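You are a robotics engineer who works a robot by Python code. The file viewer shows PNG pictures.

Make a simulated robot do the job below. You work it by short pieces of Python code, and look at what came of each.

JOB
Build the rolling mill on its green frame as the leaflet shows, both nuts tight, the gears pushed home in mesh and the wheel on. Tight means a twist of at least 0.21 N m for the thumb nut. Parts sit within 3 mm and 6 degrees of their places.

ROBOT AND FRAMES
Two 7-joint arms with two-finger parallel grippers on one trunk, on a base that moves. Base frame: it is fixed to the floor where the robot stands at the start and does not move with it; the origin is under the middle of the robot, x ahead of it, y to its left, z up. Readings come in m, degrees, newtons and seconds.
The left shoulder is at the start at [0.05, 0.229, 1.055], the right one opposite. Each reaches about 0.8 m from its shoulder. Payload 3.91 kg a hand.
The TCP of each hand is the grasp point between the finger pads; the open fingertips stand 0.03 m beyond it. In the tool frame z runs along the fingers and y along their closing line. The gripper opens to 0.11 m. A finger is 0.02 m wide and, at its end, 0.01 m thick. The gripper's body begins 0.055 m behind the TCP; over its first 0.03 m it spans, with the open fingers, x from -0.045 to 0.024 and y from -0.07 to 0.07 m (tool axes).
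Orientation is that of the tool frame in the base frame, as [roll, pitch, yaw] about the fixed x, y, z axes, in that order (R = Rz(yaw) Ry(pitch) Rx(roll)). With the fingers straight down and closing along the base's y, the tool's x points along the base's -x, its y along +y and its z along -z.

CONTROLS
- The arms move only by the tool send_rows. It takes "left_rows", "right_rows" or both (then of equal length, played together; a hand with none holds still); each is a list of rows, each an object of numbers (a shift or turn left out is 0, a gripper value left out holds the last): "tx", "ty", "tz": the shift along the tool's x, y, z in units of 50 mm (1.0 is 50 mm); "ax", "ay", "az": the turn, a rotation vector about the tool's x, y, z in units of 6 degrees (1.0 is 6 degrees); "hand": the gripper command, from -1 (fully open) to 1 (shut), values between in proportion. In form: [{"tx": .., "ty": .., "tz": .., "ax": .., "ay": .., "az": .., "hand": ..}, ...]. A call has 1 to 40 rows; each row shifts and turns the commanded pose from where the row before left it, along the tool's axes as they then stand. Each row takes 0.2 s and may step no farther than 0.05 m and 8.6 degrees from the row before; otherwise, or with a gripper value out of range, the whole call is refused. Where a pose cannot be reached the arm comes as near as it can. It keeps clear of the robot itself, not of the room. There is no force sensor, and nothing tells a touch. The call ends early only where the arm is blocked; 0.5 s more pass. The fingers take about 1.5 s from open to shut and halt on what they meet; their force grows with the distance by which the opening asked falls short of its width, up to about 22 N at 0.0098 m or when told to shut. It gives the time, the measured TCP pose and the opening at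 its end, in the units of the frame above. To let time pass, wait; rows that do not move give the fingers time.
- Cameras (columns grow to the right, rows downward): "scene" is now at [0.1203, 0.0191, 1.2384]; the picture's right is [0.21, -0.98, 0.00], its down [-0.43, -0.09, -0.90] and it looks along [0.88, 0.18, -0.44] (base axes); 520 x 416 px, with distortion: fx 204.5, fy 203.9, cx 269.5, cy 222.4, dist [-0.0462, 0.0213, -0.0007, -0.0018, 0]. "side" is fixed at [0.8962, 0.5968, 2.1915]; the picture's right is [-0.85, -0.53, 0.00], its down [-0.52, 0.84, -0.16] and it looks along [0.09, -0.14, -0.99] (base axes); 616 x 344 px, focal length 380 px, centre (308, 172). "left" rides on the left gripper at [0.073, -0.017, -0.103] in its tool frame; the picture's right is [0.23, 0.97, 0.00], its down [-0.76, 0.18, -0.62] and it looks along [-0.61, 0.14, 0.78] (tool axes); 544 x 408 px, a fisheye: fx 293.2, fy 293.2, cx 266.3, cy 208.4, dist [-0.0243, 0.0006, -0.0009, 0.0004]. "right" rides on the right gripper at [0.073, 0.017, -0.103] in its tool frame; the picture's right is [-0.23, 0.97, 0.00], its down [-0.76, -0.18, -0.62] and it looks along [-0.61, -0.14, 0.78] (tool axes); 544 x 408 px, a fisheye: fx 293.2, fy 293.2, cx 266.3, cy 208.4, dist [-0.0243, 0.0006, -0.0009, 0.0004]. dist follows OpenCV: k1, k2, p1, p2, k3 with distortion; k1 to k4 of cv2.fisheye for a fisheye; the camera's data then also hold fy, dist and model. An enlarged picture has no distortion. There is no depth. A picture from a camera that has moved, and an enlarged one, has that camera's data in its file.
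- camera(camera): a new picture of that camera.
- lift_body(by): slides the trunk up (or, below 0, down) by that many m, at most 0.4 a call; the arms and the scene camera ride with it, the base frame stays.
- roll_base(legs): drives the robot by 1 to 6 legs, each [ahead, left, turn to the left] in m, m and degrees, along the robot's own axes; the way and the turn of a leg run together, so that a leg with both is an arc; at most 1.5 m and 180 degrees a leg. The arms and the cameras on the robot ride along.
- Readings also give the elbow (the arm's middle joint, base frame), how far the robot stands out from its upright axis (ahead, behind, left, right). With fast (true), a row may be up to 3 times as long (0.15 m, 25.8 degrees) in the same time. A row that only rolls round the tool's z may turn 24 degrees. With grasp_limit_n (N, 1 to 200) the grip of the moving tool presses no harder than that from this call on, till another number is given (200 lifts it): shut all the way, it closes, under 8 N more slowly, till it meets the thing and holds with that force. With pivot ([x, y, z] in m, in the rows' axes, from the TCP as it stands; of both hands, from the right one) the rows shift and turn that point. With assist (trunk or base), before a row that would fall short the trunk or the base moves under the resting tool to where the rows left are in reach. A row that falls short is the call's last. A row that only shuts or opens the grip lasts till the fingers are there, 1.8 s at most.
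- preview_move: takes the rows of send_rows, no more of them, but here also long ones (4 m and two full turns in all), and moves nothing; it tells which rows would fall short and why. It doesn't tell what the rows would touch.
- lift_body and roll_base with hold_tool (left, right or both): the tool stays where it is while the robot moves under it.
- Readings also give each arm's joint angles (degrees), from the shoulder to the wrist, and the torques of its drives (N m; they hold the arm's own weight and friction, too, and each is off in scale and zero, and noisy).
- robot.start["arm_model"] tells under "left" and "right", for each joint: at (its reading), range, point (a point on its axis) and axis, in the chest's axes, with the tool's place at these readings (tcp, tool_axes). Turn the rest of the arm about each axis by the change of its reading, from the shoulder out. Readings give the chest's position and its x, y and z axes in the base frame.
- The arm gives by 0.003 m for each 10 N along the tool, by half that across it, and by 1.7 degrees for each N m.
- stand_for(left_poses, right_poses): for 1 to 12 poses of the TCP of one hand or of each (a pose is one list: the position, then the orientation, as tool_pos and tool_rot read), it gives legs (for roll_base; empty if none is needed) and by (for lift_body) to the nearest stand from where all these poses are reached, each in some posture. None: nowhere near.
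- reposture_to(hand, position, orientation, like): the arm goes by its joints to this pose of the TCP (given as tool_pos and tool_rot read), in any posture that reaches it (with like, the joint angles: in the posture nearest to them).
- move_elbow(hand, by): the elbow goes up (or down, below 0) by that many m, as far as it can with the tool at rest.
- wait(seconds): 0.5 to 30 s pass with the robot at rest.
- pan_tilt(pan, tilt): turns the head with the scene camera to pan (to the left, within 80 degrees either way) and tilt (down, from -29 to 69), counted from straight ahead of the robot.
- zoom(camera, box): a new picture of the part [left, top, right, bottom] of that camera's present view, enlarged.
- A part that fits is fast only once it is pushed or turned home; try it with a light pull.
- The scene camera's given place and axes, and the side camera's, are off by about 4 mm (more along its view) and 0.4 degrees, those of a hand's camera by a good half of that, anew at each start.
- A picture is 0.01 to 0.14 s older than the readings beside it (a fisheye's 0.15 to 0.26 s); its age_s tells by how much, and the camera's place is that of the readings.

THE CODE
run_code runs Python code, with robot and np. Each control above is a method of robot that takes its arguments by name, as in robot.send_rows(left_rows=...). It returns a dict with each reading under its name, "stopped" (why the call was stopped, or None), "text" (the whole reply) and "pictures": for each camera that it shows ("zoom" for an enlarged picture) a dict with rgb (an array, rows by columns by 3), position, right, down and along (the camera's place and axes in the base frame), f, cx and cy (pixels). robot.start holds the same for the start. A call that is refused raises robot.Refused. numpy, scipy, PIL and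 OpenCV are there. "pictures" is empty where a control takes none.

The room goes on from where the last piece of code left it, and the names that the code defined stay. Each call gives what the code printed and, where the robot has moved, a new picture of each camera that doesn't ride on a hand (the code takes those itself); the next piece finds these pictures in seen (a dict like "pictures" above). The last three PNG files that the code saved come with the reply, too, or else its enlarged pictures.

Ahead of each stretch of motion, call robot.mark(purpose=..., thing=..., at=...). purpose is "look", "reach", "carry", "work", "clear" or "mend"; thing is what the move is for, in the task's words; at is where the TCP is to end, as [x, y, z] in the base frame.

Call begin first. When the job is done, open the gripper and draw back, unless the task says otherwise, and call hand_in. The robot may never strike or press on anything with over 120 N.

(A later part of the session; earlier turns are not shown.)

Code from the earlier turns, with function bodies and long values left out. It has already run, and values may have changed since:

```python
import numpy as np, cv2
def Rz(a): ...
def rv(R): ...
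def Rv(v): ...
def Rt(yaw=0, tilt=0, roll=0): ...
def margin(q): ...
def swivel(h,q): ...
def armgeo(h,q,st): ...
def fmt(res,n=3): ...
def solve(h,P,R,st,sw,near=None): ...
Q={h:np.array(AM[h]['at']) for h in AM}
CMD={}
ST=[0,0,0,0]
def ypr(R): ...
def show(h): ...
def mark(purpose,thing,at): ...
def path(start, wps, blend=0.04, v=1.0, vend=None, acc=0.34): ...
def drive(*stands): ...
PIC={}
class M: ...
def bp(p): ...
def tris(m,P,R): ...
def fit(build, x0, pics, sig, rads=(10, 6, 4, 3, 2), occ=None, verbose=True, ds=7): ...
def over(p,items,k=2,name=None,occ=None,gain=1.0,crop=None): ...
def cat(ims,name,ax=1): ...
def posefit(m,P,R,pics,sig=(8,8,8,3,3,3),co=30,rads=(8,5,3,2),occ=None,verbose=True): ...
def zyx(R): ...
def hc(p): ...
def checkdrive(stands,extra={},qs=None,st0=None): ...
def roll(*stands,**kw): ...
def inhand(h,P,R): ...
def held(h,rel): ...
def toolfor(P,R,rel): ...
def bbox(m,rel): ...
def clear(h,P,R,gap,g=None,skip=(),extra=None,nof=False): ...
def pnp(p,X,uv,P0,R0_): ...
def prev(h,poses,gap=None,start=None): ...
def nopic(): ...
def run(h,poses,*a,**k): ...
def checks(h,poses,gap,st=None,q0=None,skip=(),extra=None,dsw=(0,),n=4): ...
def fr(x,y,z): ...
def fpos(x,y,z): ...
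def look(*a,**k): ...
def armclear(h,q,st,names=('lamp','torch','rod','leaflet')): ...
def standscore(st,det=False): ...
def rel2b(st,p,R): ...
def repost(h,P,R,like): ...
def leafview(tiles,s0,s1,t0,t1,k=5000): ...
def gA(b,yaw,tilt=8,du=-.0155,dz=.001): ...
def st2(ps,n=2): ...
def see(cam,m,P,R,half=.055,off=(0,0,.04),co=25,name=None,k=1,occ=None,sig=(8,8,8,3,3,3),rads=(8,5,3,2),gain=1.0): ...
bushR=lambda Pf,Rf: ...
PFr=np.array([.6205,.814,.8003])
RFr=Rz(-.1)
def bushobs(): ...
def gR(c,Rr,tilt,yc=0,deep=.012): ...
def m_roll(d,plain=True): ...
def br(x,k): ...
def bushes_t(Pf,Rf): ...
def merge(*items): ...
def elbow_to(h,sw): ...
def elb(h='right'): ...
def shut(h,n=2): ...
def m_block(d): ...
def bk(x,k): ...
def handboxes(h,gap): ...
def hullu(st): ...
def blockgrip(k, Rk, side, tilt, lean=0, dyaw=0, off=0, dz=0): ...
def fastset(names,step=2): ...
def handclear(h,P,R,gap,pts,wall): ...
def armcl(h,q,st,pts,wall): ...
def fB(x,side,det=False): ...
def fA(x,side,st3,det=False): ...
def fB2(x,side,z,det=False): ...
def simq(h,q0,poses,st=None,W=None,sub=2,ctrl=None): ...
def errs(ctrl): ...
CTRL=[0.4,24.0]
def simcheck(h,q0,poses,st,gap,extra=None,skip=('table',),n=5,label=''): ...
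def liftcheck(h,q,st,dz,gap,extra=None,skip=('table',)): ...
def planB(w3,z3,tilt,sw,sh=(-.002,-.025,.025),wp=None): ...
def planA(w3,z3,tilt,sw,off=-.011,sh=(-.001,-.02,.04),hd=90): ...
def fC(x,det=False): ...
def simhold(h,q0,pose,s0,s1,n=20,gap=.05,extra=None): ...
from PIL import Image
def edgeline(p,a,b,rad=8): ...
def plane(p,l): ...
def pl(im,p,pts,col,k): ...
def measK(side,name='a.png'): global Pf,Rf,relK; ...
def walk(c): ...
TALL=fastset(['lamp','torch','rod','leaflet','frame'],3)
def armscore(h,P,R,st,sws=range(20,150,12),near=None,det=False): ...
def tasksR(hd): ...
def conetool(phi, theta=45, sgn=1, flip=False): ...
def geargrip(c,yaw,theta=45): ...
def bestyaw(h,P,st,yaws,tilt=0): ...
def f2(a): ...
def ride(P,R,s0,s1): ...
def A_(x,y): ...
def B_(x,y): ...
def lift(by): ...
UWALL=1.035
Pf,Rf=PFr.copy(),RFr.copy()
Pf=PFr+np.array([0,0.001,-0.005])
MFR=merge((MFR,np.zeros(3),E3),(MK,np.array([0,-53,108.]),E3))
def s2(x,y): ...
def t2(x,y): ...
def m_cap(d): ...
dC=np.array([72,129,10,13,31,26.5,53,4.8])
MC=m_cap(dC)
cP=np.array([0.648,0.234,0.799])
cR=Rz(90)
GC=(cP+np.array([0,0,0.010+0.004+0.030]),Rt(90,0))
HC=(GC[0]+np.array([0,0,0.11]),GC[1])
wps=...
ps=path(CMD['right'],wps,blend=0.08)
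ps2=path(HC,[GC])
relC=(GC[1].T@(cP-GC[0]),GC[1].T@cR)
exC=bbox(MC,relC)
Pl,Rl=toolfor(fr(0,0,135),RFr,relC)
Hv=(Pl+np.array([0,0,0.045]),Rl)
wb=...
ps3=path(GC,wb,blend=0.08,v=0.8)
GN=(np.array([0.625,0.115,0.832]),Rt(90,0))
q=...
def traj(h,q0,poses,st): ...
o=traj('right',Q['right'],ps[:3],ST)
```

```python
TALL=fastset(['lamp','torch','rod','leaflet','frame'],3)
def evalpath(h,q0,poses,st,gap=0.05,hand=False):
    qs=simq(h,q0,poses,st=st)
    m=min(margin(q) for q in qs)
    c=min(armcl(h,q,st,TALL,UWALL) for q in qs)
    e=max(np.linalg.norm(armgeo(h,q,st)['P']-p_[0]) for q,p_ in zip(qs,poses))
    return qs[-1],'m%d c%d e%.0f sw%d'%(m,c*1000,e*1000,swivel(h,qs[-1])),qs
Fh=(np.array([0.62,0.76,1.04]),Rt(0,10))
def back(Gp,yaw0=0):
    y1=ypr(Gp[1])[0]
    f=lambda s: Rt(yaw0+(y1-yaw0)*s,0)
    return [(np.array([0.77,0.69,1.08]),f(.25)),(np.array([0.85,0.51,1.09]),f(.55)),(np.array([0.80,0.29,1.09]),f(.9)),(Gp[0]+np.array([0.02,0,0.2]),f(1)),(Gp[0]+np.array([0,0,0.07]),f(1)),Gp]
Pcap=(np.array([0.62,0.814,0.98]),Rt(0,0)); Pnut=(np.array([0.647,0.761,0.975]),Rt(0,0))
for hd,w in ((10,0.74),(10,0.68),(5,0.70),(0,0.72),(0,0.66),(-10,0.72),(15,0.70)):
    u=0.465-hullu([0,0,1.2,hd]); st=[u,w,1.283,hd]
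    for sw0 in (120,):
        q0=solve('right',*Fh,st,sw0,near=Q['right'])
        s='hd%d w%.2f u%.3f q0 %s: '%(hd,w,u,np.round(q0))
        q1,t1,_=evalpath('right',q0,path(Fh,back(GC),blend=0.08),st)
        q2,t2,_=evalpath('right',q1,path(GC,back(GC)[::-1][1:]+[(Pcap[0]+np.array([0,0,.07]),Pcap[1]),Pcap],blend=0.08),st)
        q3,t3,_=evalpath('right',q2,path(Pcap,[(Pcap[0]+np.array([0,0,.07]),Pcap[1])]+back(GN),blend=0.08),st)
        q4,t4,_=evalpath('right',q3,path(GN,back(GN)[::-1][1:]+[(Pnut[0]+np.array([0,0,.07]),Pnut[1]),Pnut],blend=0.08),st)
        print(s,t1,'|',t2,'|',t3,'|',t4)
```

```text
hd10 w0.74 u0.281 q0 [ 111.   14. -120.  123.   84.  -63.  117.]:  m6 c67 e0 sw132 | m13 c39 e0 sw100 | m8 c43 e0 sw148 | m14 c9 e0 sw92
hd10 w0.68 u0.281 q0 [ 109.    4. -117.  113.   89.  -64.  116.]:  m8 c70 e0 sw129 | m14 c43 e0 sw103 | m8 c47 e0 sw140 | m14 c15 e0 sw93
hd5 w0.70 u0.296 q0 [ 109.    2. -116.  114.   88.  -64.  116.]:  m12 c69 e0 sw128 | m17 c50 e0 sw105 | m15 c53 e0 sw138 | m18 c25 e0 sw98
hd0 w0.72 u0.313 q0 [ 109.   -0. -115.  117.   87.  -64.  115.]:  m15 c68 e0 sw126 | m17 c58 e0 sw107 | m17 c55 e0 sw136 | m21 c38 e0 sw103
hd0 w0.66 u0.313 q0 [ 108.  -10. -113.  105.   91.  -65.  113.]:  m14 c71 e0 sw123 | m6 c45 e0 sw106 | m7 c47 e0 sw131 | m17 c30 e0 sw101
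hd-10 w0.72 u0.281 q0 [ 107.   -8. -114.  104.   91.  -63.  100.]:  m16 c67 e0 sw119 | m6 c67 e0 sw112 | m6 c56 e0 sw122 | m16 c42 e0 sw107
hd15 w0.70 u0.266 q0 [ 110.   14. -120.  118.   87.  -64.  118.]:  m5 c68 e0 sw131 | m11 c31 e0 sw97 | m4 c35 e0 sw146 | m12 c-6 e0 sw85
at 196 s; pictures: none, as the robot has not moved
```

```python
def geargrip(c,yaw,theta=48): 
    R=Rt(yaw,theta); return (np.array([c[0],c[1],0.799+0.0235])-R[:,2]*0.026+R[:,0]*0.002,R)
for y in (75,90,105,120,135,150,165,180):
    Gp=geargrip((0.783,0.452),y)
    s='yaw %d  %s || '%(y,fmt(clear('right',*Gp,0.04,None,skip=('table',)),3))
    for st in ([0.313,0.72,1.283,0],[0.313,0.72,1.2,0],[0.313,0.68,1.283,0],[0.313,0.68,1.2,0],[0.296,0.68,1.2,5]):
        s+=' '+f2(armscore('right',*Gp,st,sws=range(80,160,8)))
    print(s)
for st in ([0.313,1.0,1.283,0],[0.313,1.0,1.2,0],[0.313,1.05,1.2,0],[0.25,0.9,1.2,0],[0.313,0.9,1.25,0],[0.313,0.72,1.283,0]):
    s=str(st)
    for ph in (45,60,75):
        R=conetool(ph,48); s+=' ph%d '%ph+f2(armscore('right',fr(0,-115,60)-R[:,2]*0.026,R,st,sws=range(0,130,10)))
    s+=' gearB '+' '.join('y%d %s'%(y,f2(armscore('left',*geargrip((0.975,1.38),y),st))) for y in (0,-30,-60))
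    print(s)
```

```text
yaw 75  box/torch 2, body/torchknob 4, f-u/board 24 ||   12/104  15/104  16/104  19/104  18/104
yaw 90  body/torchknob 1, body/torch 23, f-u/board 28 ||   13/104  24/104  25/104  34/104  34/104
yaw 105  cam/board 14, body/torchknob 16, body/torch 43 ||   -3/104  15/104  15/104  32/104  31/104
yaw 120  cam/board 14, body/torchknob 36, f+u/torch 52 ||  -99/None  -3/112 -23/112  14/112  15/112
yaw 135  cam/board 14, body/stone1 46, f-/stone2 53 ||  -99/None -31/120 -99/None  -6/112  -5/112
yaw 150  cam/board 14, body/stone1 28, f-/stone2 49 ||  -99/None -99/None -99/None -99/None -48/136
yaw 165  body/stone1 9, cam/board 14, f-u/stone2 48 ||  -99/None -99/None -99/None -99/None -99/None
yaw 180  body/stone1 -7, f+u/board 24, body/stone2 41 ||  -99/None -99/None -99/None -99/None -99/None
[0.313, 1.0, 1.283, 0] ph45  25/80 ph60  50/20 ph75  48/80 gearB y0  50/20 y-30 -99/None y-60 -99/None
[0.313, 1.0, 1.2, 0] ph45  25/30 ph60  50/40 ph75  46/70 gearB y0  50/20 y-30  50/20 y-60 -99/None
[0.313, 1.05, 1.2, 0] ph45  25/50 ph60  50/40 ph75  46/70 gearB y0  50/20 y-30  50/20 y-60 -99/None
[0.25, 0.9, 1.2, 0] ph45  25/80 ph60  50/30 ph75  50/100 gearB y0 -99/None y-30 -99/None y-60 -99/None
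[0.313, 0.9, 1.25, 0] ph45  25/70 ph60  50/30 ph75  50/120 gearB y0  50/20 y-30 -99/None y-60 -99/None
[0.313, 0.72, 1.283, 0] ph45  25/0 ph60  50/0 ph75  50/20 gearB y0 -99/None y-30 -99/None y-60 -99/None
at 196 s; pictures: none, as the robot has not moved
```

```python
Hr=(CMD['right'][0]+np.array([0.0,0,0.11]),Rt(15,12))
ps=path(CMD['right'],[(CMD['right'][0]+np.array([0,0,0.05]),CMD['right'][1]),Hr],blend=0.03)
q0=checks('right',ps,0.05,skip=('table','f+/rollsin'),n=5)
def fromto(e,Gp):
    y0=ypr(e[1])[0]; y1=ypr(Gp[1])[0]
    f=lambda s: Rt(y0+(y1-y0)*s,0)
    return [(np.array([0.80,0.66,1.085]),f(.25)),(np.array([0.85,0.50,1.09]),f(.55)),(np.array([0.80,0.29,1.09]),f(.9)),(Gp[0]+np.array([0.02,0,0.2]),f(1)),(Gp[0]+np.array([0,0,0.07]),f(1)),Gp]
for hd,w in ((0,0.71),(3,0.70),(0,0.695),(3,0.72),(-3,0.71)):
    u=0.465-hullu([0,0,1.2,hd]); st=[u,w,ST[2],hd]
    e=ride(*Hr,ST,st)
    s='hd%d w%.3f u%.3f %s %s: '%(hd,w,u,e[0].round(3),ypr(e[1])[0])
    q1,t1,_=evalpath('right',q0,path(e,fromto(e,GC),blend=0.08),st)
    q2,t2,_=evalpath('right',q1,path(GC,back(GC)[::-1][1:]+[(Pcap[0]+np.array([0,0,.07]),Pcap[1]),Pcap],blend=0.08),st)
    q3,t3,_=evalpath('right',q2,path(Pcap,[(Pcap[0]+np.array([0,0,.07]),Pcap[1])]+back(GN),blend=0.08),st)
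    q4,t4,_=evalpath('right',q3,path(GN,back(GN)[::-1][1:]+[(Pnut[0]+np.array([0,0,.07]),Pnut[1]),Pnut],blend=0.08),st)
    print(s,t1,'|',t2,'|',t3,'|',t4,'| gear',f2(armscore('right',*geargrip((0.783,0.452),103),[u,w,1.2,hd],sws=range(88,130,4))))
```

```text
rows 6 sw [121 121 120 120 119 119 119] margin 21 err 0.0000 qend [ 110   14 -117  111   89  -66  105]
   dsw 0 f-@0/blockR 9, f-@0/bushes 13, f-@0/frame 14, f-@0/rollsin 16, f+u@0/blockL 52
hd0 w0.710 u0.313 [0.717 0.685 1.058] -10.3:  m16 c68 e0 sw125 | m15 c55 e0 sw107 | m15 c55 e0 sw134 | m21 c36 e0 sw103 | gear  22/108
hd3 w0.700 u0.303 [0.707 0.696 1.058] -7.3:  m14 c69 e0 sw126 | m17 c51 e0 sw106 | m17 c54 e0 sw135 | m19 c28 e0 sw100 | gear  25/108
hd0 w0.695 u0.313 [0.717 0.67  1.058] -10.3:  m17 c69 e0 sw124 | m12 c53 e0 sw107 | m13 c55 e0 sw133 | m21 c34 e0 sw103 | gear  28/108
hd3 w0.720 u0.303 [0.707 0.716 1.058] -7.3:  m14 c68 e0 sw127 | m18 c53 e0 sw106 | m16 c56 e0 sw137 | m19 c29 e0 sw100 | gear  17/108
hd-3 w0.710 u0.303 [0.704 0.664 1.058] -13.3:  m20 c68 e0 sw123 | m11 c61 e0 sw110 | m12 c55 e0 sw131 | m21 c47 e0 sw110 | gear  14/104
at 196 s; pictures: none, as the robot has not moved
```

```python
run('right',ps,gap=0.05)
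S5=[0.311,0.702,ST[2],0.5]
print([round(hullu(list(np.array(ST)*(1-s)+np.array(S5)*s)),3) for s in np.linspace(0,1,8)])
checkdrive([S5])
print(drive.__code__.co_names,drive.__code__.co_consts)
```

```text
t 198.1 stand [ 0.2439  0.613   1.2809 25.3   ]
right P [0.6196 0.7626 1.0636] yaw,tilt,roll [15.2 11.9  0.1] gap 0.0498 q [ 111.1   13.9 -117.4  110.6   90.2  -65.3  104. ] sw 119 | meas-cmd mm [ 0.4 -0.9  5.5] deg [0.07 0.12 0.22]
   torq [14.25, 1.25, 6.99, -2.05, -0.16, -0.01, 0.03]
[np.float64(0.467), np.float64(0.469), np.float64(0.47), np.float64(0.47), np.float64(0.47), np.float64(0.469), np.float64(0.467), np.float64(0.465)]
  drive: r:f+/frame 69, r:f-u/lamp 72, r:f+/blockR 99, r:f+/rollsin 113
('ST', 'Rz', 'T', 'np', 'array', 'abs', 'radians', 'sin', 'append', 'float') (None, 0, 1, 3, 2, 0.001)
at 198 s; pictures: scene, side
```

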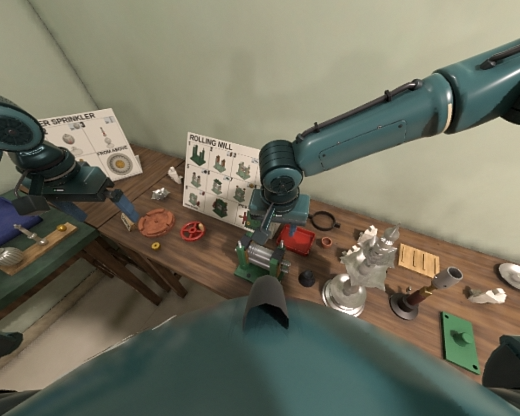

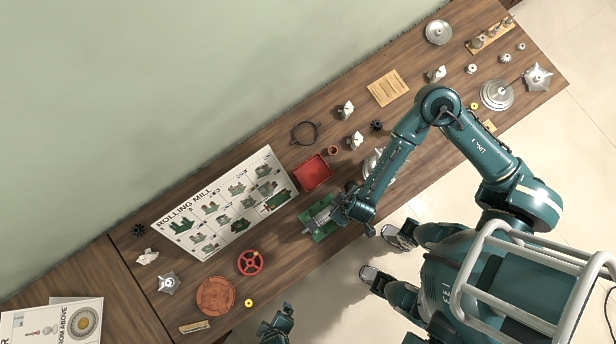

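```python
mark('reach','cap',GC[0])
roll((0.310,0.702,0.5))
show('right');show('left')
HC=(GC[0]+np.array([0,0,0.085]),GC[1])
wps=fromto(CMD['right'],GC)[:-2]+[HC]
ps=path(CMD['right'],wps,blend=0.08)
q=checks('right',ps,0.05,skip=('table',),n=8)
checks('right',path(HC,[GC]),0.05,q0=q,skip=('table',),n=5)
print(prev('right',ps+path(HC,[GC])))
```

```text
t 199.8 stand [0.3074 0.7028 1.2802 0.5   ]
right P [0.7131 0.6831 1.0649] yaw,tilt,roll [-9.5 11.9  0.2] gap 0.0498 q [ 111.1   13.9 -117.4  110.5   90.3  -65.3  104. ] sw 119 | meas-cmd mm [0. 0. 0.] deg [0.21 0.07 0.19]
   torq [14.46, 0.2, 6.67, -2.07, -0.26, -0.06, 0.06]
left P [0.7079 1.0638 1.1174] yaw,tilt,roll [-0.1  5.1 -0.2] gap 0.1099 q [  44.9   68.9  -31.7  115.4   79.5 -105.6   35.9] sw 69 | meas-cmd mm [0. 0. 0.] deg [-0.1  0.   0.4]
   torq [8.46, 6.12, 6.22, 0.74, -0.08, 0.26, 0.02]
  rows 20 sw [119 114 110 106 102  98 110 111] margin 20 err 0.0000 qend [  96   86 -127  104   82  -60  -70]
   dsw 0 f-u@0/lamp 68, mot@17/torch 73, f+@19/pegblock 97, f+@0/frame 107, f-@19/stone3 108, cam@19/rod 122, f-@19/torchknob 126, f+@0/blockR 129
  rows 5 sw [112 116 121 124 125 125] margin 19 err 0.0000 qend [  80   76 -127   93   83  -43  -69]
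   dsw 0 wrist@4/torch 70, f+u@4/pegblock 77, body@4/stone3 87, mot@4/torchknob 99, cam@1/rod 122
every row is in reach
at 200 s; pictures: scene, side
```

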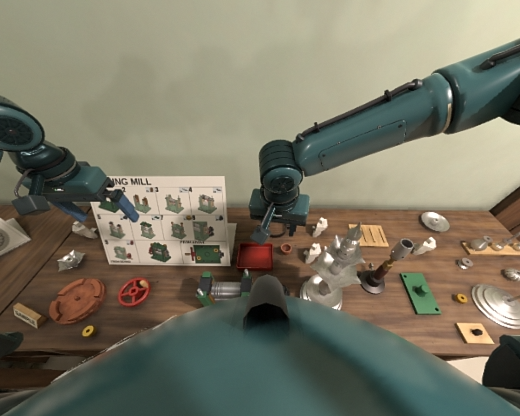

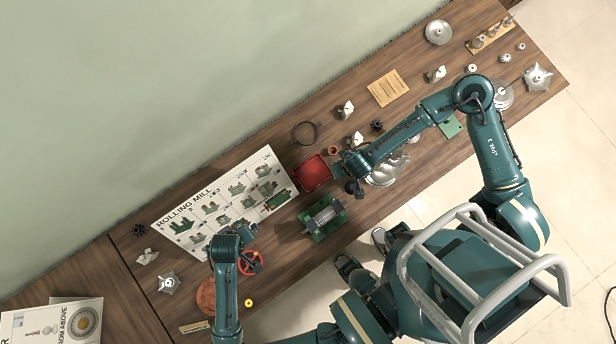

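```python
run('right',st2(ps),gap=0.05)
PIC['cap0']=look('right',cP+np.array([0,0,0.015]),0.085); p=hc(PIC['cap0'])
PIC['wheel0']=look('left',np.array([0.643,1.113,0.83]),0.07)
r=robot.camera(camera='left'); Image.fromarray(r['pictures']['left']['rgb']).resize((1088,816),Image.LANCZOS).save('b.png')
over(p,[(MC,cP,cR)],k=2,name='a.png');
```

```text
t 204.3 stand [0.3097 0.7033 1.2802 0.5   ]
right P [0.6491 0.2336 0.9248] yaw,tilt,roll [89.9  0.2  0.4] gap 0.0498 q [  91.    86.3 -122.4  102.9   82.7  -59.7  -70.9] sw 111 | meas-cmd mm [ 1.1 -0.4 -3.2] deg [ 0.2  0.4 -0.1]
   torq [7.3, 0.02, 6.87, 0.36, 0.03, -0.07, 0.02]
at 204 s; pictures: scene, side, b.png, a.png
```

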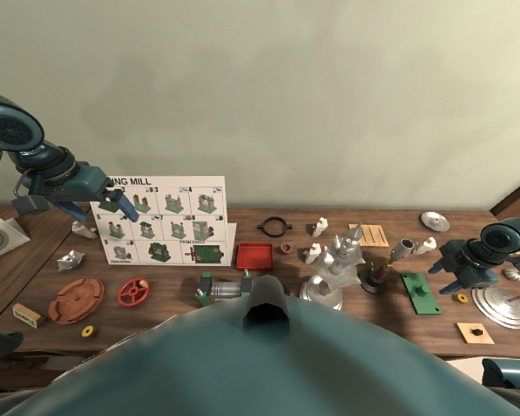

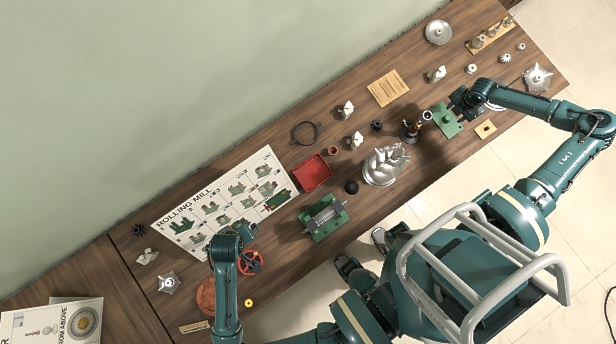

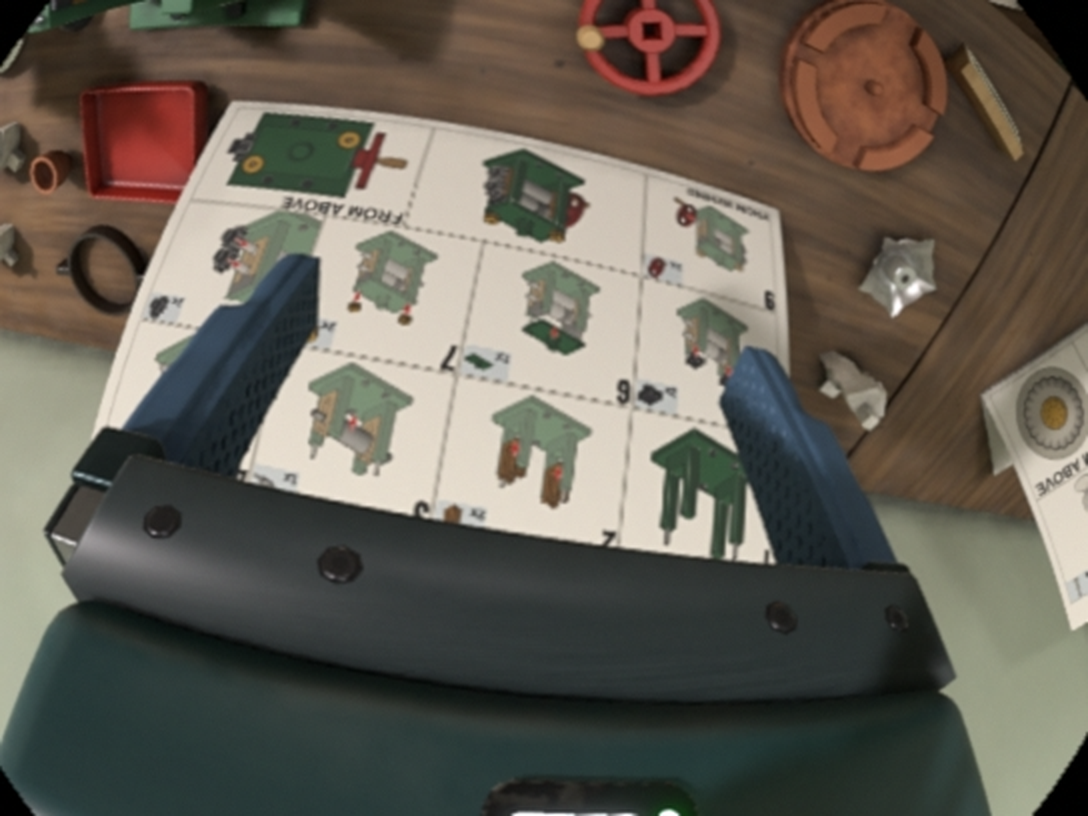

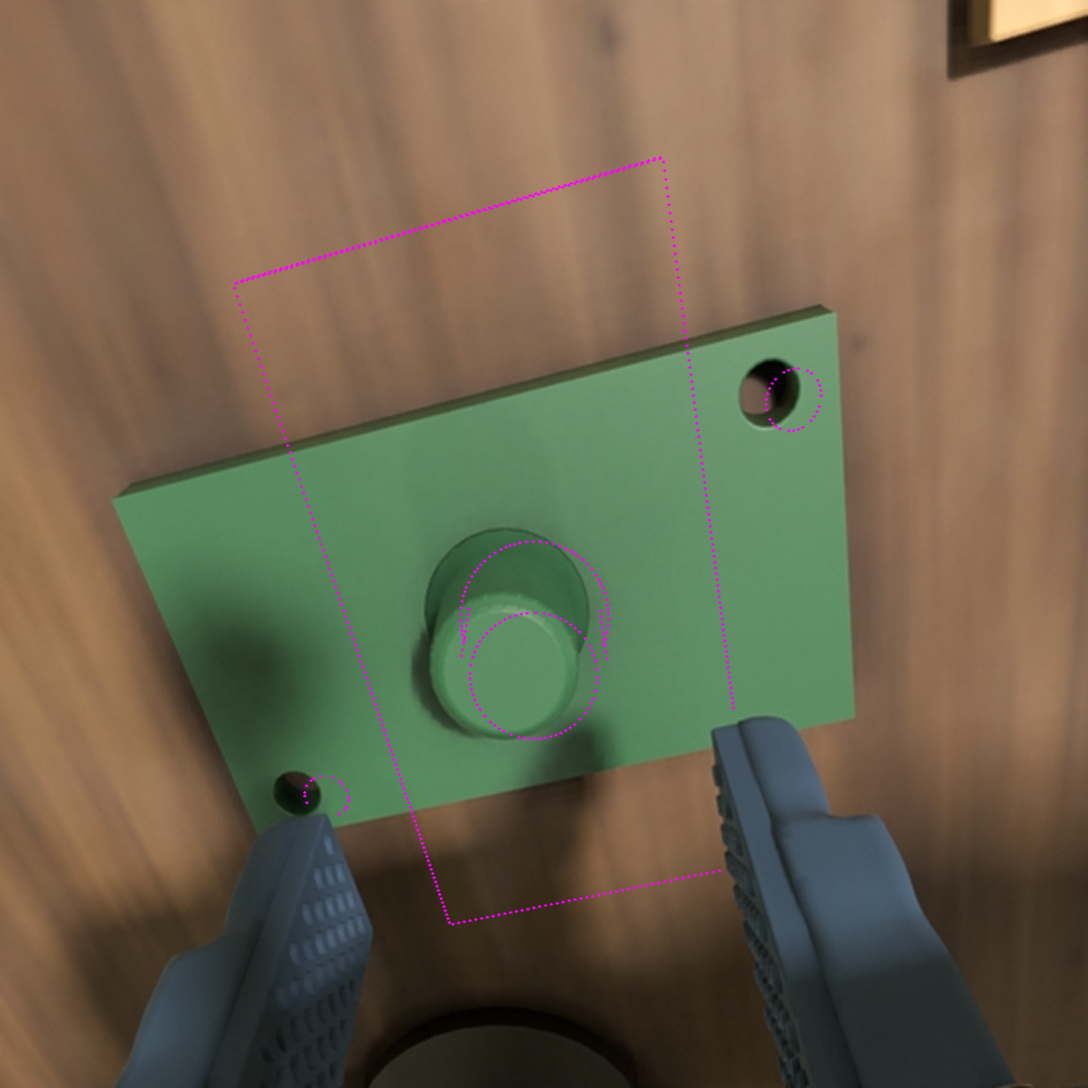

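```python
p=hc(PIC['cap0'])
dC=np.array([130,72,10,13,30,26.5,53,4.9])
X=np.array([(-26.5,53,10),(26.5,-53,10),(-36,65,10),(-36,-65,10),(36,65,10)])*1e-3
uv=(np.array([(769,394),(297,793),(836,313),(113,499),(854,717)])+.5)/2-.5
o=pnp(p,X,uv,cP,cR); print(o)
cP,cR=o[0],o[1]
def bc(x,k): return m_cap(x[:8]),cP+x[8:11]*1e-3,Rv(np.radians(x[11:14]))@cR
x=fit(bc,np.r_[dC,np.zeros(6)],[p],np.r_[3,3,2,1,4,.02,.02,1, 3,3,3,.5,.5,1],rads=(10,6,4,3,2))
x=x[0] if isinstance(x,tuple) else x
m_,P_,R_=bc(x,0); print(P_,zyx(R_))
over(p,[(m_,P_,R_)],k=2,name='a.png');
```

```text
pnp res [-0.   0.2  0.3  0.1  0.  -0.2 -0.1 -0.1 -0.2  0.1]
(array([0.6308, 0.1655, 1.0286]), array([[ 0.011 , -0.9999, -0.0129],
       [ 0.9999,  0.0109,  0.0083],
       [-0.0081, -0.013 ,  0.9999]]))
fit [130.   72.   10.   13.   30.   26.5  53.    4.9   0.    0.    0.    0.    0.    0. ] 
 sd [3.   3.   2.   1.   4.   0.02 0.02 1.   3.   3.   3.   0.5  0.5  1.  ] []
[0.6308 0.1655 1.0286] [89.37  0.47 -0.74]
at 204 s; pictures: a.png
```

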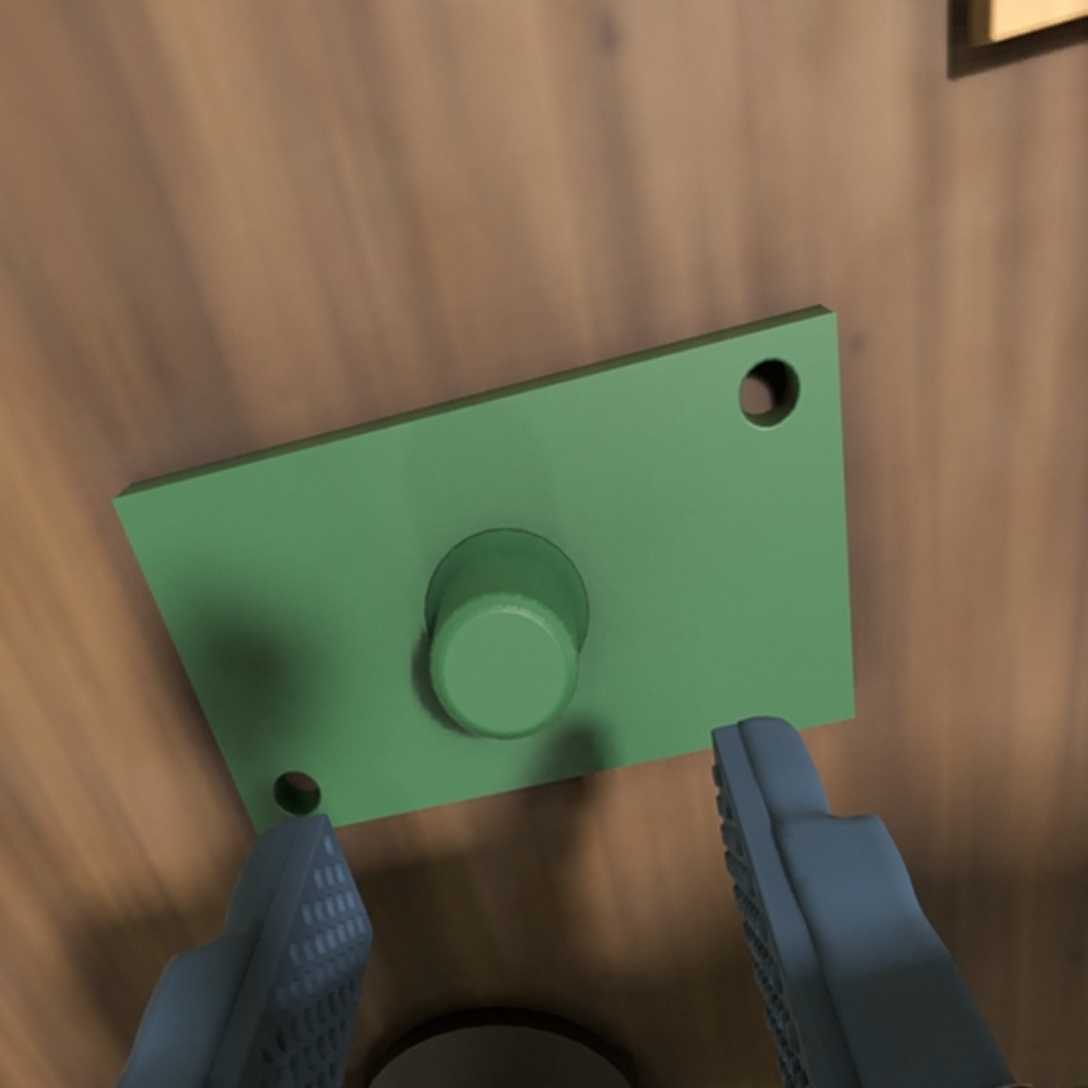

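```python
cP,cR=pnp(p,X*1000,uv,np.array([0.652,0.234,0.799]),Rz(90))[:2]; print(cP,zyx(cR))
x=fit(bc,np.r_[dC,np.zeros(6)],[p],np.r_[3,3,2,1,4,.02,.02,1, 3,3,3,.5,.5,1],rads=(10,6,4,3,2))
x=x[0] if isinstance(x,tuple) else x
m_,P_,R_=bc(x,0); print(P_,zyx(R_))
over(p,[(m_,P_,R_)],k=2,name='a.png');
```

```text
pnp res [-0.   0.2  0.3  0.1  0.  -0.2 -0.1 -0.1 -0.2  0.1]
[0.6527 0.2312 0.8014] [89.37  0.47 -0.74]
fit [130.13  72.02  11.77  14.53  28.61  26.5   53.     5.03   0.12  -0.28  -1.13   0.03   0.35   0.1 ] 
 sd [0.41 0.25 0.8  0.11 0.8  0.02 0.02 0.12 0.09 0.2  1.05 0.35 0.23 0.07] ['n271 med0.06']
[0.6528 0.2309 0.8002] [89.48  0.44 -0.39]
at 204 s; pictures: a.png
```

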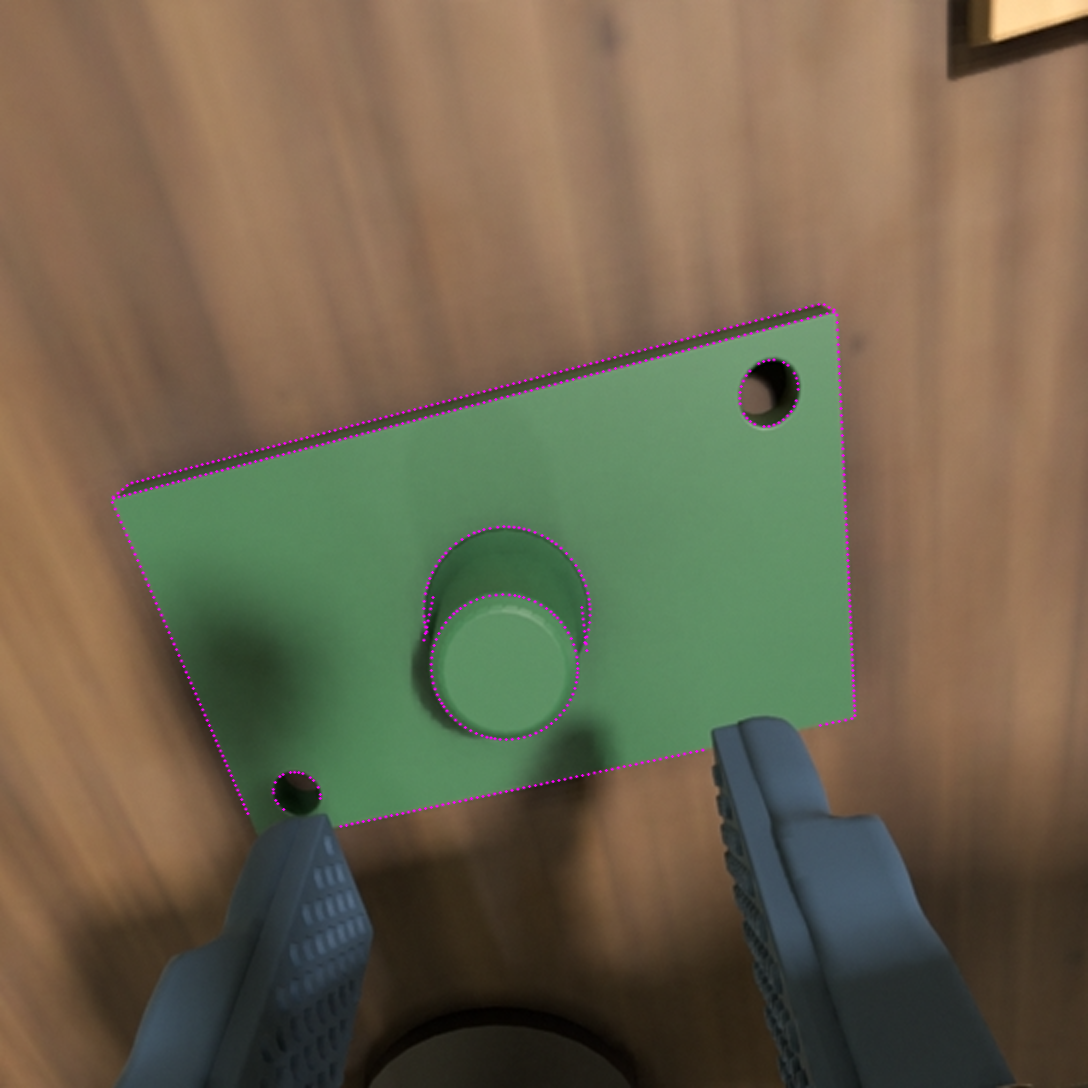

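```python
cP,cR=P_.copy(),Rz(89.48)
def m_cap2():
    m=M(); m.box(-36,36,-65.05,65.05,0,11.9); m.ring((0,0),16.05,11.9)
    m.cyl((0,0),12.9,19,40,ends=(0,0)); m.ring((0,0),12.75,40.4)
    for s in (1,-1): m.ring((-s*26.5,s*53),5.0,11.9)
    return m
MC=m_cap2()
GC=(cP+np.array([0,0,0.012+0.0065+0.030]),Rt(89.5,0))
psd=path(CMD['right'],[(GC[0]+np.array([0,0,0.04]),GC[1]),GC],v=0.6,blend=0.02)
q=checks('right',psd,0.05,skip=('table',),n=5)
relC=(GC[1].T@(cP-GC[0]),GC[1].T@cR); exC=bbox(MC,relC)
Pl,Rl=toolfor(fr(0,0,135),RFr,relC); Hv=(Pl+np.array([0.002,0,0.047]),Rl)
def capback(G,Hv):
    return [(G[0]+np.array([0.0,-0.005,0.09]),G[1]),(np.array([0.70,0.20,1.08]),Rt(90,0)),(np.array([0.83,0.29,1.10]),Rt(80,0)),(np.array([0.85,0.52,1.10]),Rt(55,0)),(np.array([0.77,0.71,1.085]),Rt(20,0)),(Hv[0]+np.array([0.015,-0.015,0.035]),Hv[1]),Hv]
ps3=path(GC,capback(GC,Hv),blend=0.08,v=0.9); q=checks('right',ps3,0.026,q0=q,extra=exC,skip=('table',),n=8)
checks('right',path(Hv,[(Pl,Rl)]),0.026,q0=q,extra=exC,skip=('table','part/frame'),n=6)
print(prev('right',psd+ps3))
```

```text
rows 5 sw [112 115 120 123 124 124] margin 21 err 0.0000 qend [  80   77 -126   93   84  -45  -69]
   dsw 0 wrist@4/torch 72, f+u@4/pegblock 79, body@4/stone3 84, mot@4/torchknob 102, cam@3/rod 119
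  rows 27 sw [123 102  96 100 103 106 108 108] margin 16 err 0.0000 qend [  98   -7 -107   98   96  -71  103]
   dsw 0 part@26/frame 18, part@1/pegblock 44, part@26/blockL 48, part@26/blockR 48, part@9/torch 58, part@26/rollsin 62, part@2/stone3 65, part@26/bushes 66
  rows 4 sw [108 107 107 106 106] margin 15 err 0.0000 qend [  92   -8 -111   96   90  -69  104]
   dsw 0 part@3/blockL 1, part@3/blockR 1, part@3/rollsin 15, part@3/bushes 19, f+@3/frame 29, elbow@3/lamp 56
every row is in reach
at 204 s; pictures: scene, side
```

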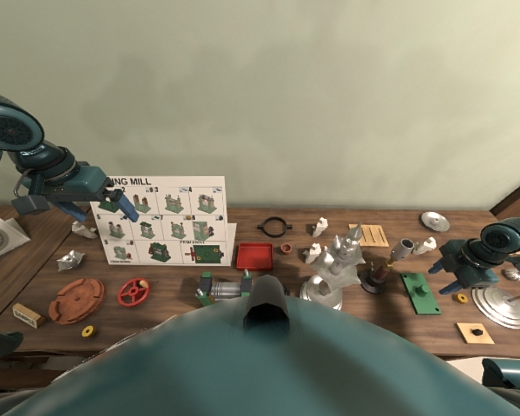

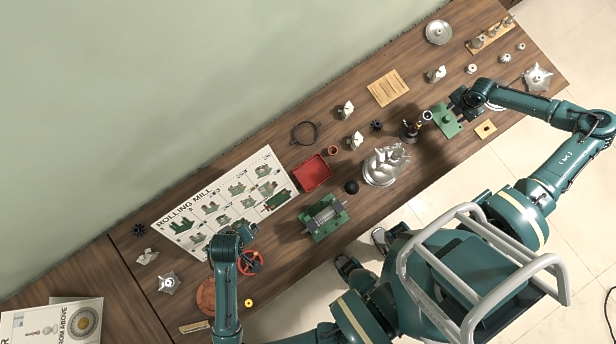

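```python
run('right',st2(psd))
P_,R_=see('right',MC,cP,cR,half=0.075,off=(0,0,0.012),name='a.png',sig=(3,3,3,1,1,1),co=10,k=2)[:2]
print(inhand('right',P_,R_)[0])
```

```text
t 205.8 stand [0.3097 0.7033 1.2802 0.5   ]
right P [0.6544 0.2312 0.8478] yaw,tilt,roll [89.9  0.3  0.4] gap 0.0498 q [  79.7   76.1 -125.3   92.    85.   -45.   -70.7] sw 124 | meas-cmd mm [ 1.6  0.3 -0.9] deg [0.3 0.4 0.4]
   torq [8.13, 2.48, 5.63, -0.13, -0.07, 0.0, 0.04]
fit [ 0.    0.93 -1.93 -0.3  -0.36 -0.46] 
 sd [0.06 0.08 0.16 0.2  0.17 0.08] ['n274 med0.13']
  pose [0.6521 0.2315 0.7979] [89.02  0.29 -0.36]
[-0.0006  0.0008  0.0509]
at 206 s; pictures: scene, side, a.png
```

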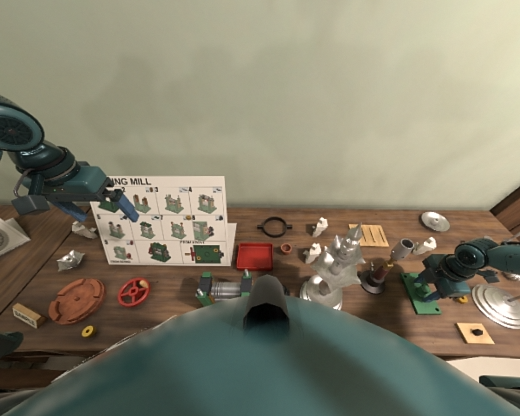

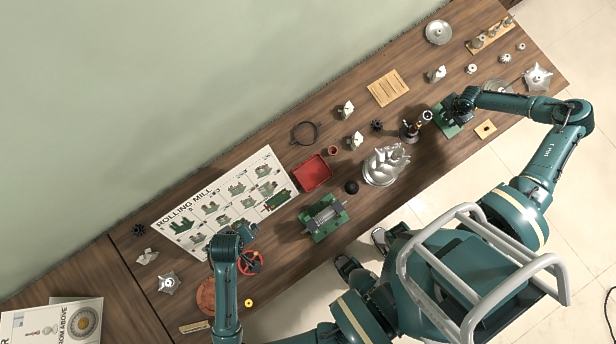

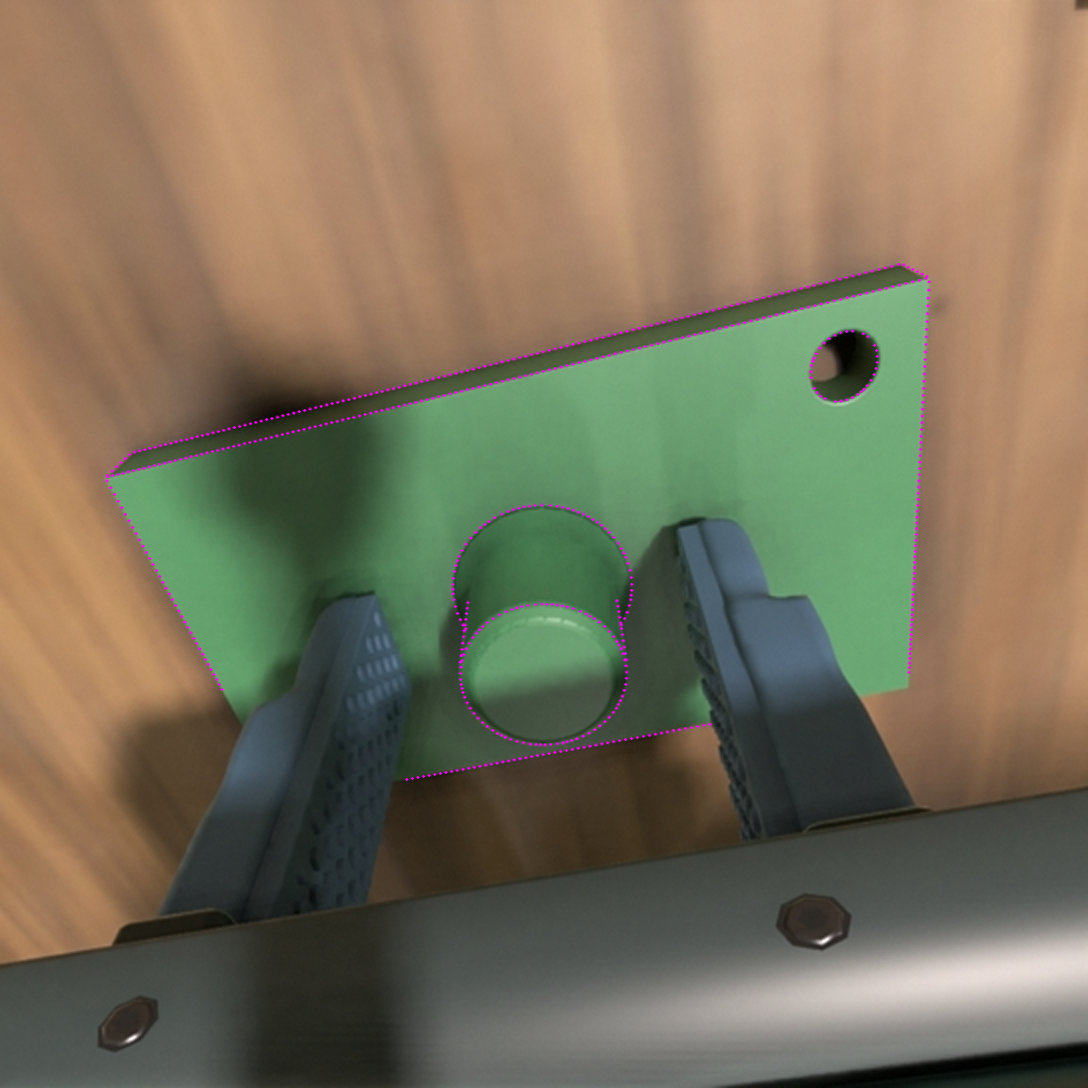

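```python
GC=(CMD['right'][0]+CMD['right'][1]@np.array([-0.0005,0.0007,0.0022]),CMD['right'][1])
run('right',[GC],gap=0.04,quiet=True)
shut('right')
P_,R_=see('right',MC,P_,R_,half=0.075,off=(0,0,0.012),name='b.png',sig=(3,3,3,1,1,1),co=6)[:2]
relC=inhand('right',P_,R_); print(relC[0])
```

```text
right P [0.6539 0.2309 0.8461] yaw,tilt,roll [89.9  0.2  0. ] gap 0.0259 q [  79.2   76.  -125.4   92.1   84.5  -44.3  -70.2] sw 124 | meas-cmd mm [ 1.7 -0.5 -0.4] deg [ 0.2 -0.   0.4]
   torq [7.51, 1.92, 5.2, -0.58, 0.11, -0.06, -0.01]
fit [ 0.11 -0.21  0.91 -0.04  0.21 -0.04] 
 sd [0.07 0.08 0.15 0.2  0.19 0.08] ['n256 med0.09']
  pose [0.6524 0.2307 0.7984] [88.97  0.34 -0.15]
[ 0.0007 -0.0002  0.0482]
at 208 s; pictures: scene, side, b.png
```

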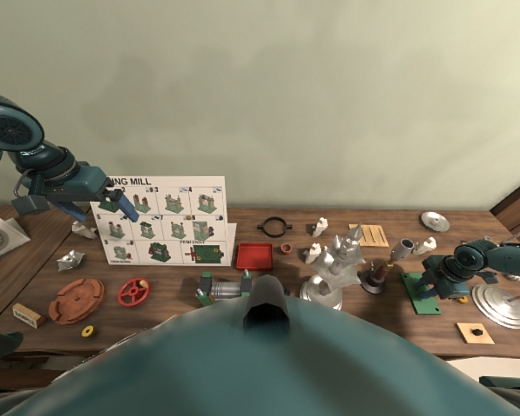

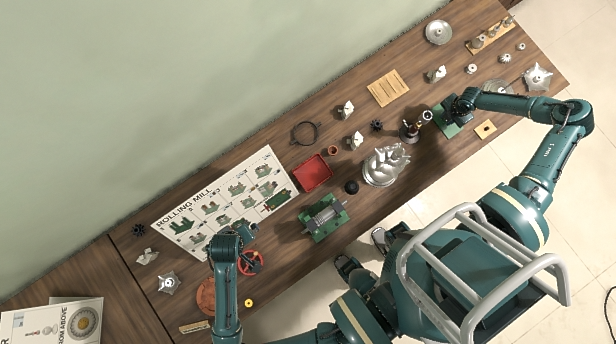

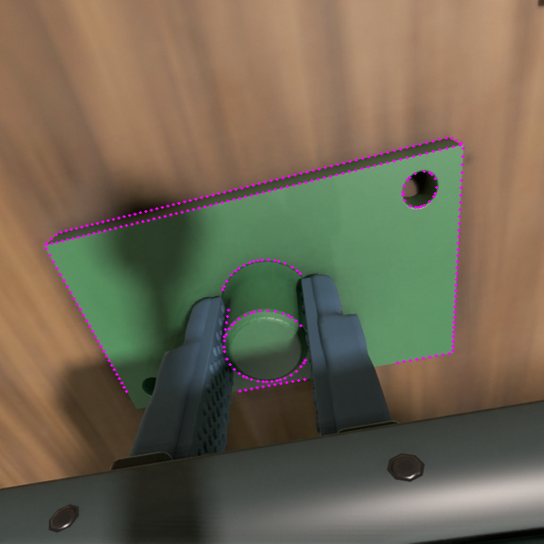

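```python
Pl,Rl=toolfor(fr(0,0,135),RFr,relC); Hv=(Pl+np.array([0.002,0.001,0.050]),Rl)
mark('carry','cap',Pl)
L1=(GC[0]+np.array([0,0,0.035]),GC[1])
ps3=path(L1,capback(GC,Hv),blend=0.08,v=0.9)
run('right',st2(path(GC,[L1],v=0.5)))
P_,R_=held('right',relC)
P_,R_=see('right',MC,P_,R_,half=0.075,off=(0,0,0.012),name='b.png',sig=(3,3,3,2,2,2),co=8)[:2]
rel2=inhand('right',P_,R_); print(rel2[0],rv(rel2[1]@relC[1].T))
if np.linalg.norm(rel2[0]-relC[0])<0.002:
    relC=rel2
    run('right',st2(ps3))
    PIC['capH']=look('right',fr(0,0,160),0.10); nopic()
    p=hc(PIC['capH']); P_,R_=held('right',relC)
    over(p,[(MFR,PFr,RFr),(MC,P_,R_)],k=2,name='a.png')
```

```text
t 208.8 stand [0.3096 0.7015 1.2798 0.5   ]
right P [0.6547 0.2285 0.8798] yaw,tilt,roll [89.9  0.3  0.2] gap 0.0259 q [  83.2   80.7 -122.7   96.7   83.6  -51.3  -71. ] sw 118 | meas-cmd mm [ 2.6 -2.9 -1.7] deg [0.3 0.2 0.4]
   torq [10.01, 1.05, 8.59, -0.48, 0.08, 0.04, 0.01]
fit [ 0.01  0.07 -0.15  0.14  0.15  0.02] 
 sd [0.07 0.08 0.15 0.21 0.18 0.08] ['n252 med0.07']
  pose [0.6524 0.2308 0.8332] [88.99  0.2   0.  ]
[ 0.0007 -0.0002  0.0483] [-0.0026 -0.0024 -0.0004]
t 214.9 stand [0.3095 0.703  1.2794 0.5   ]
right P [0.6224 0.8152 1.0334] yaw,tilt,roll [0.5 0.3 0.4] gap 0.0259 q [  97.    -6.1 -105.8   97.6   94.5  -72.5  102.2] sw 106 | meas-cmd mm [-0.5  0.  -0.1] deg [0.25 0.04 0.08]
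   torq [16.29, 1.75, 10.99, -1.34, 0.11, 0.04, 0.0]
at 215 s; pictures: scene, side, b.png, z.png, a.png
```

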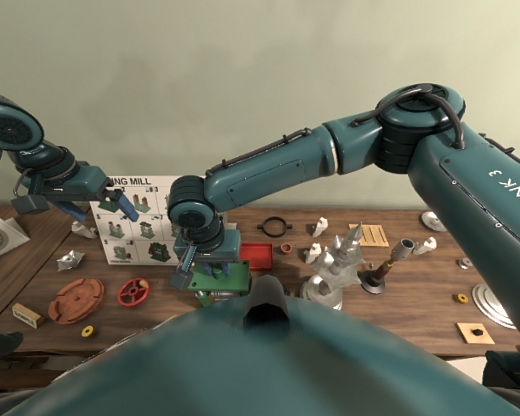

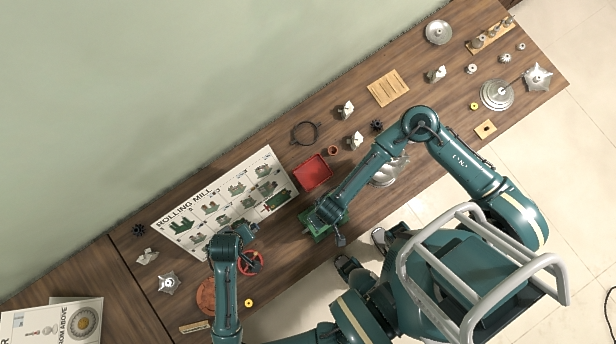

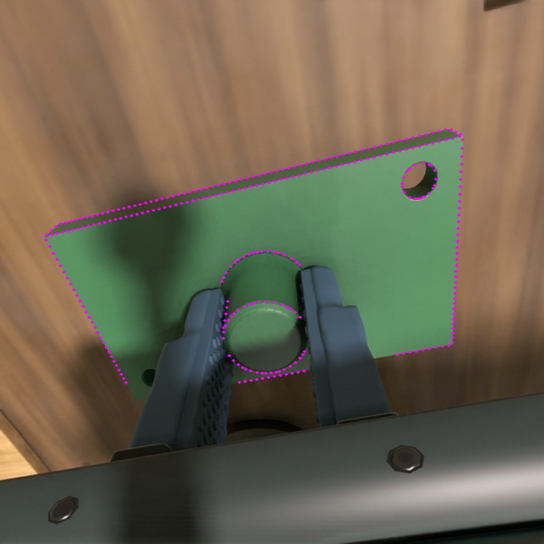

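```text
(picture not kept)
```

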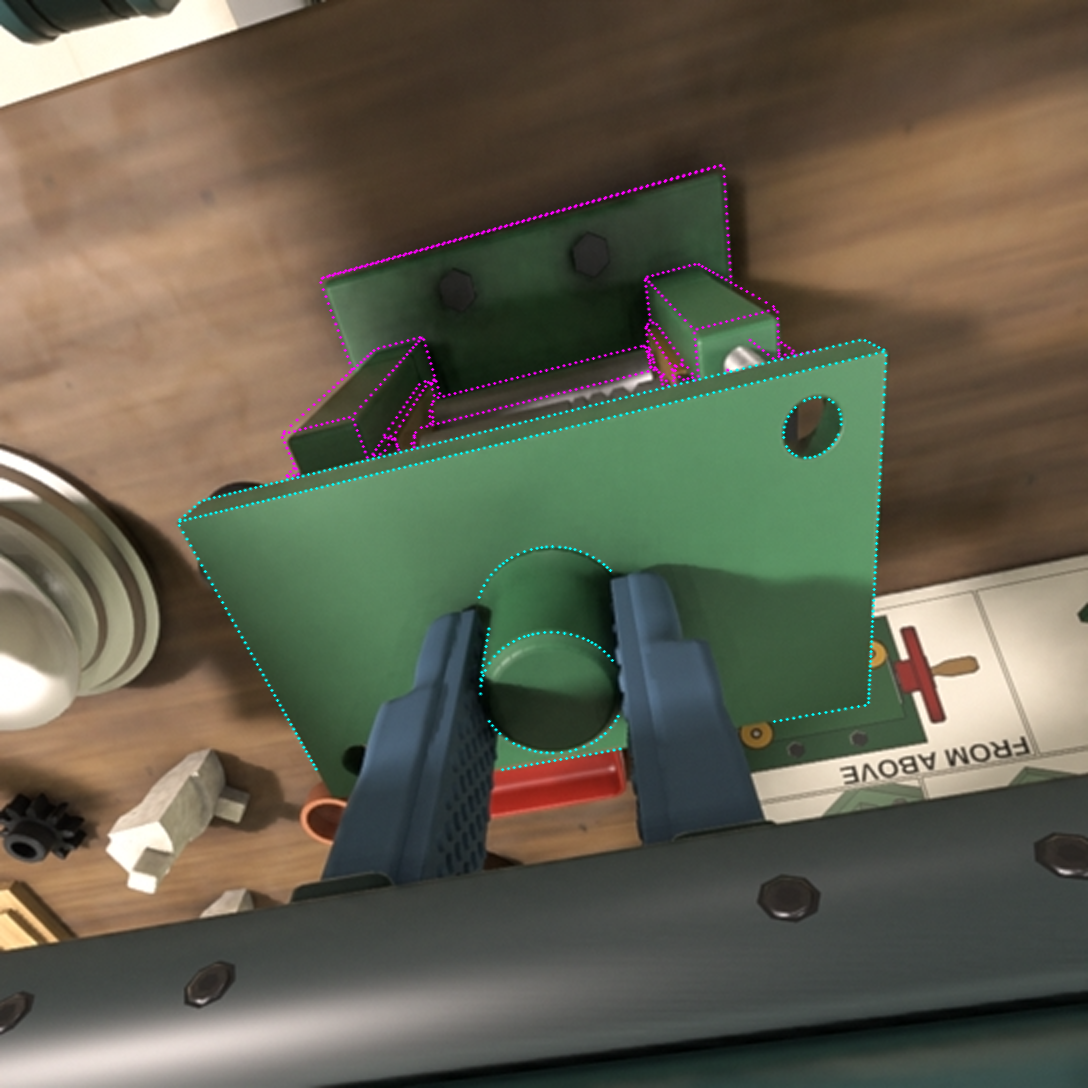

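```python
def measC(name='a.png'):
    global Pf,Rf,relC
    P_,R_=held('right',relC)
    P_,R_=see('right',MC,P_,R_,half=0.075,off=(0,0,0.012),name='b.png',sig=(2,2,2,2,2,2),co=4,rads=(5,3,2))[:2]
    relC=inhand('right',P_,R_)
    p=look('right',fpos(-40,0,100),0.085); p1=look('right',fpos(-30,50,130),0.035); p2=look('right',fpos(-30,-50,120),0.035); nopic()
    Pf,Rf=posefit(MFR,Pf,Rf,[hc(p),hc(p1),hc(p2)],sig=(3,3,3,.4,.4,.6),co=6,rads=(10,6,4,3,2),occ=tris(MC,P_,R_))[:2]
    print('frame',Pf,zyx(Rf),' cap in frame',(Rf.T@(P_-Pf)*1000).round(1),zyx(Rf.T@R_))
    a=over(hc(p1),[(MFR,Pf,Rf),(MC,P_,R_)],k=1,gain=1.3);b=over(hc(p2),[(MFR,Pf,Rf),(MC,P_,R_)],k=1,gain=1.3);c=over(hc(p),[(MFR,Pf,Rf),(MC,P_,R_)],k=1,gain=1.3)
    cat([np.array(a),np.array(b),np.array(c)],name)
    return P_,R_
Pf,Rf=PFr+np.array([0.001,0.001,-0.001]),Rz(-0.4)
measC()
ps_=look('scene',fr(0,0,160),0.07); Image.fromarray(ps_['rgb']).resize((1040,834),Image.LANCZOS).save('c.png')
```

```text
fit [-0.09 -0.01  0.01  0.05  0.24 -0.01] 
 sd [0.08 0.07 0.16 0.19 0.21 0.08] ['n251 med0.14']
  pose [0.6225 0.815  0.9852] [-0.09  0.11  0.2 ]
fit [ 0.03 -0.24 -0.1  -0.26  0.28 -0.04] 
 sd [0.04 0.06 0.14 0.03 0.03 0.03] ['n317 med0.64', 'n239 med0.58', 'n210 med0.37']
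frame [0.622  0.8138 0.7997] [-0.44  0.28 -0.26]  cap in frame [ -0.4   0.3 185.4] [ 0.35 -0.17  0.46]
at 215 s; pictures: z.png, a.png, c.png
```

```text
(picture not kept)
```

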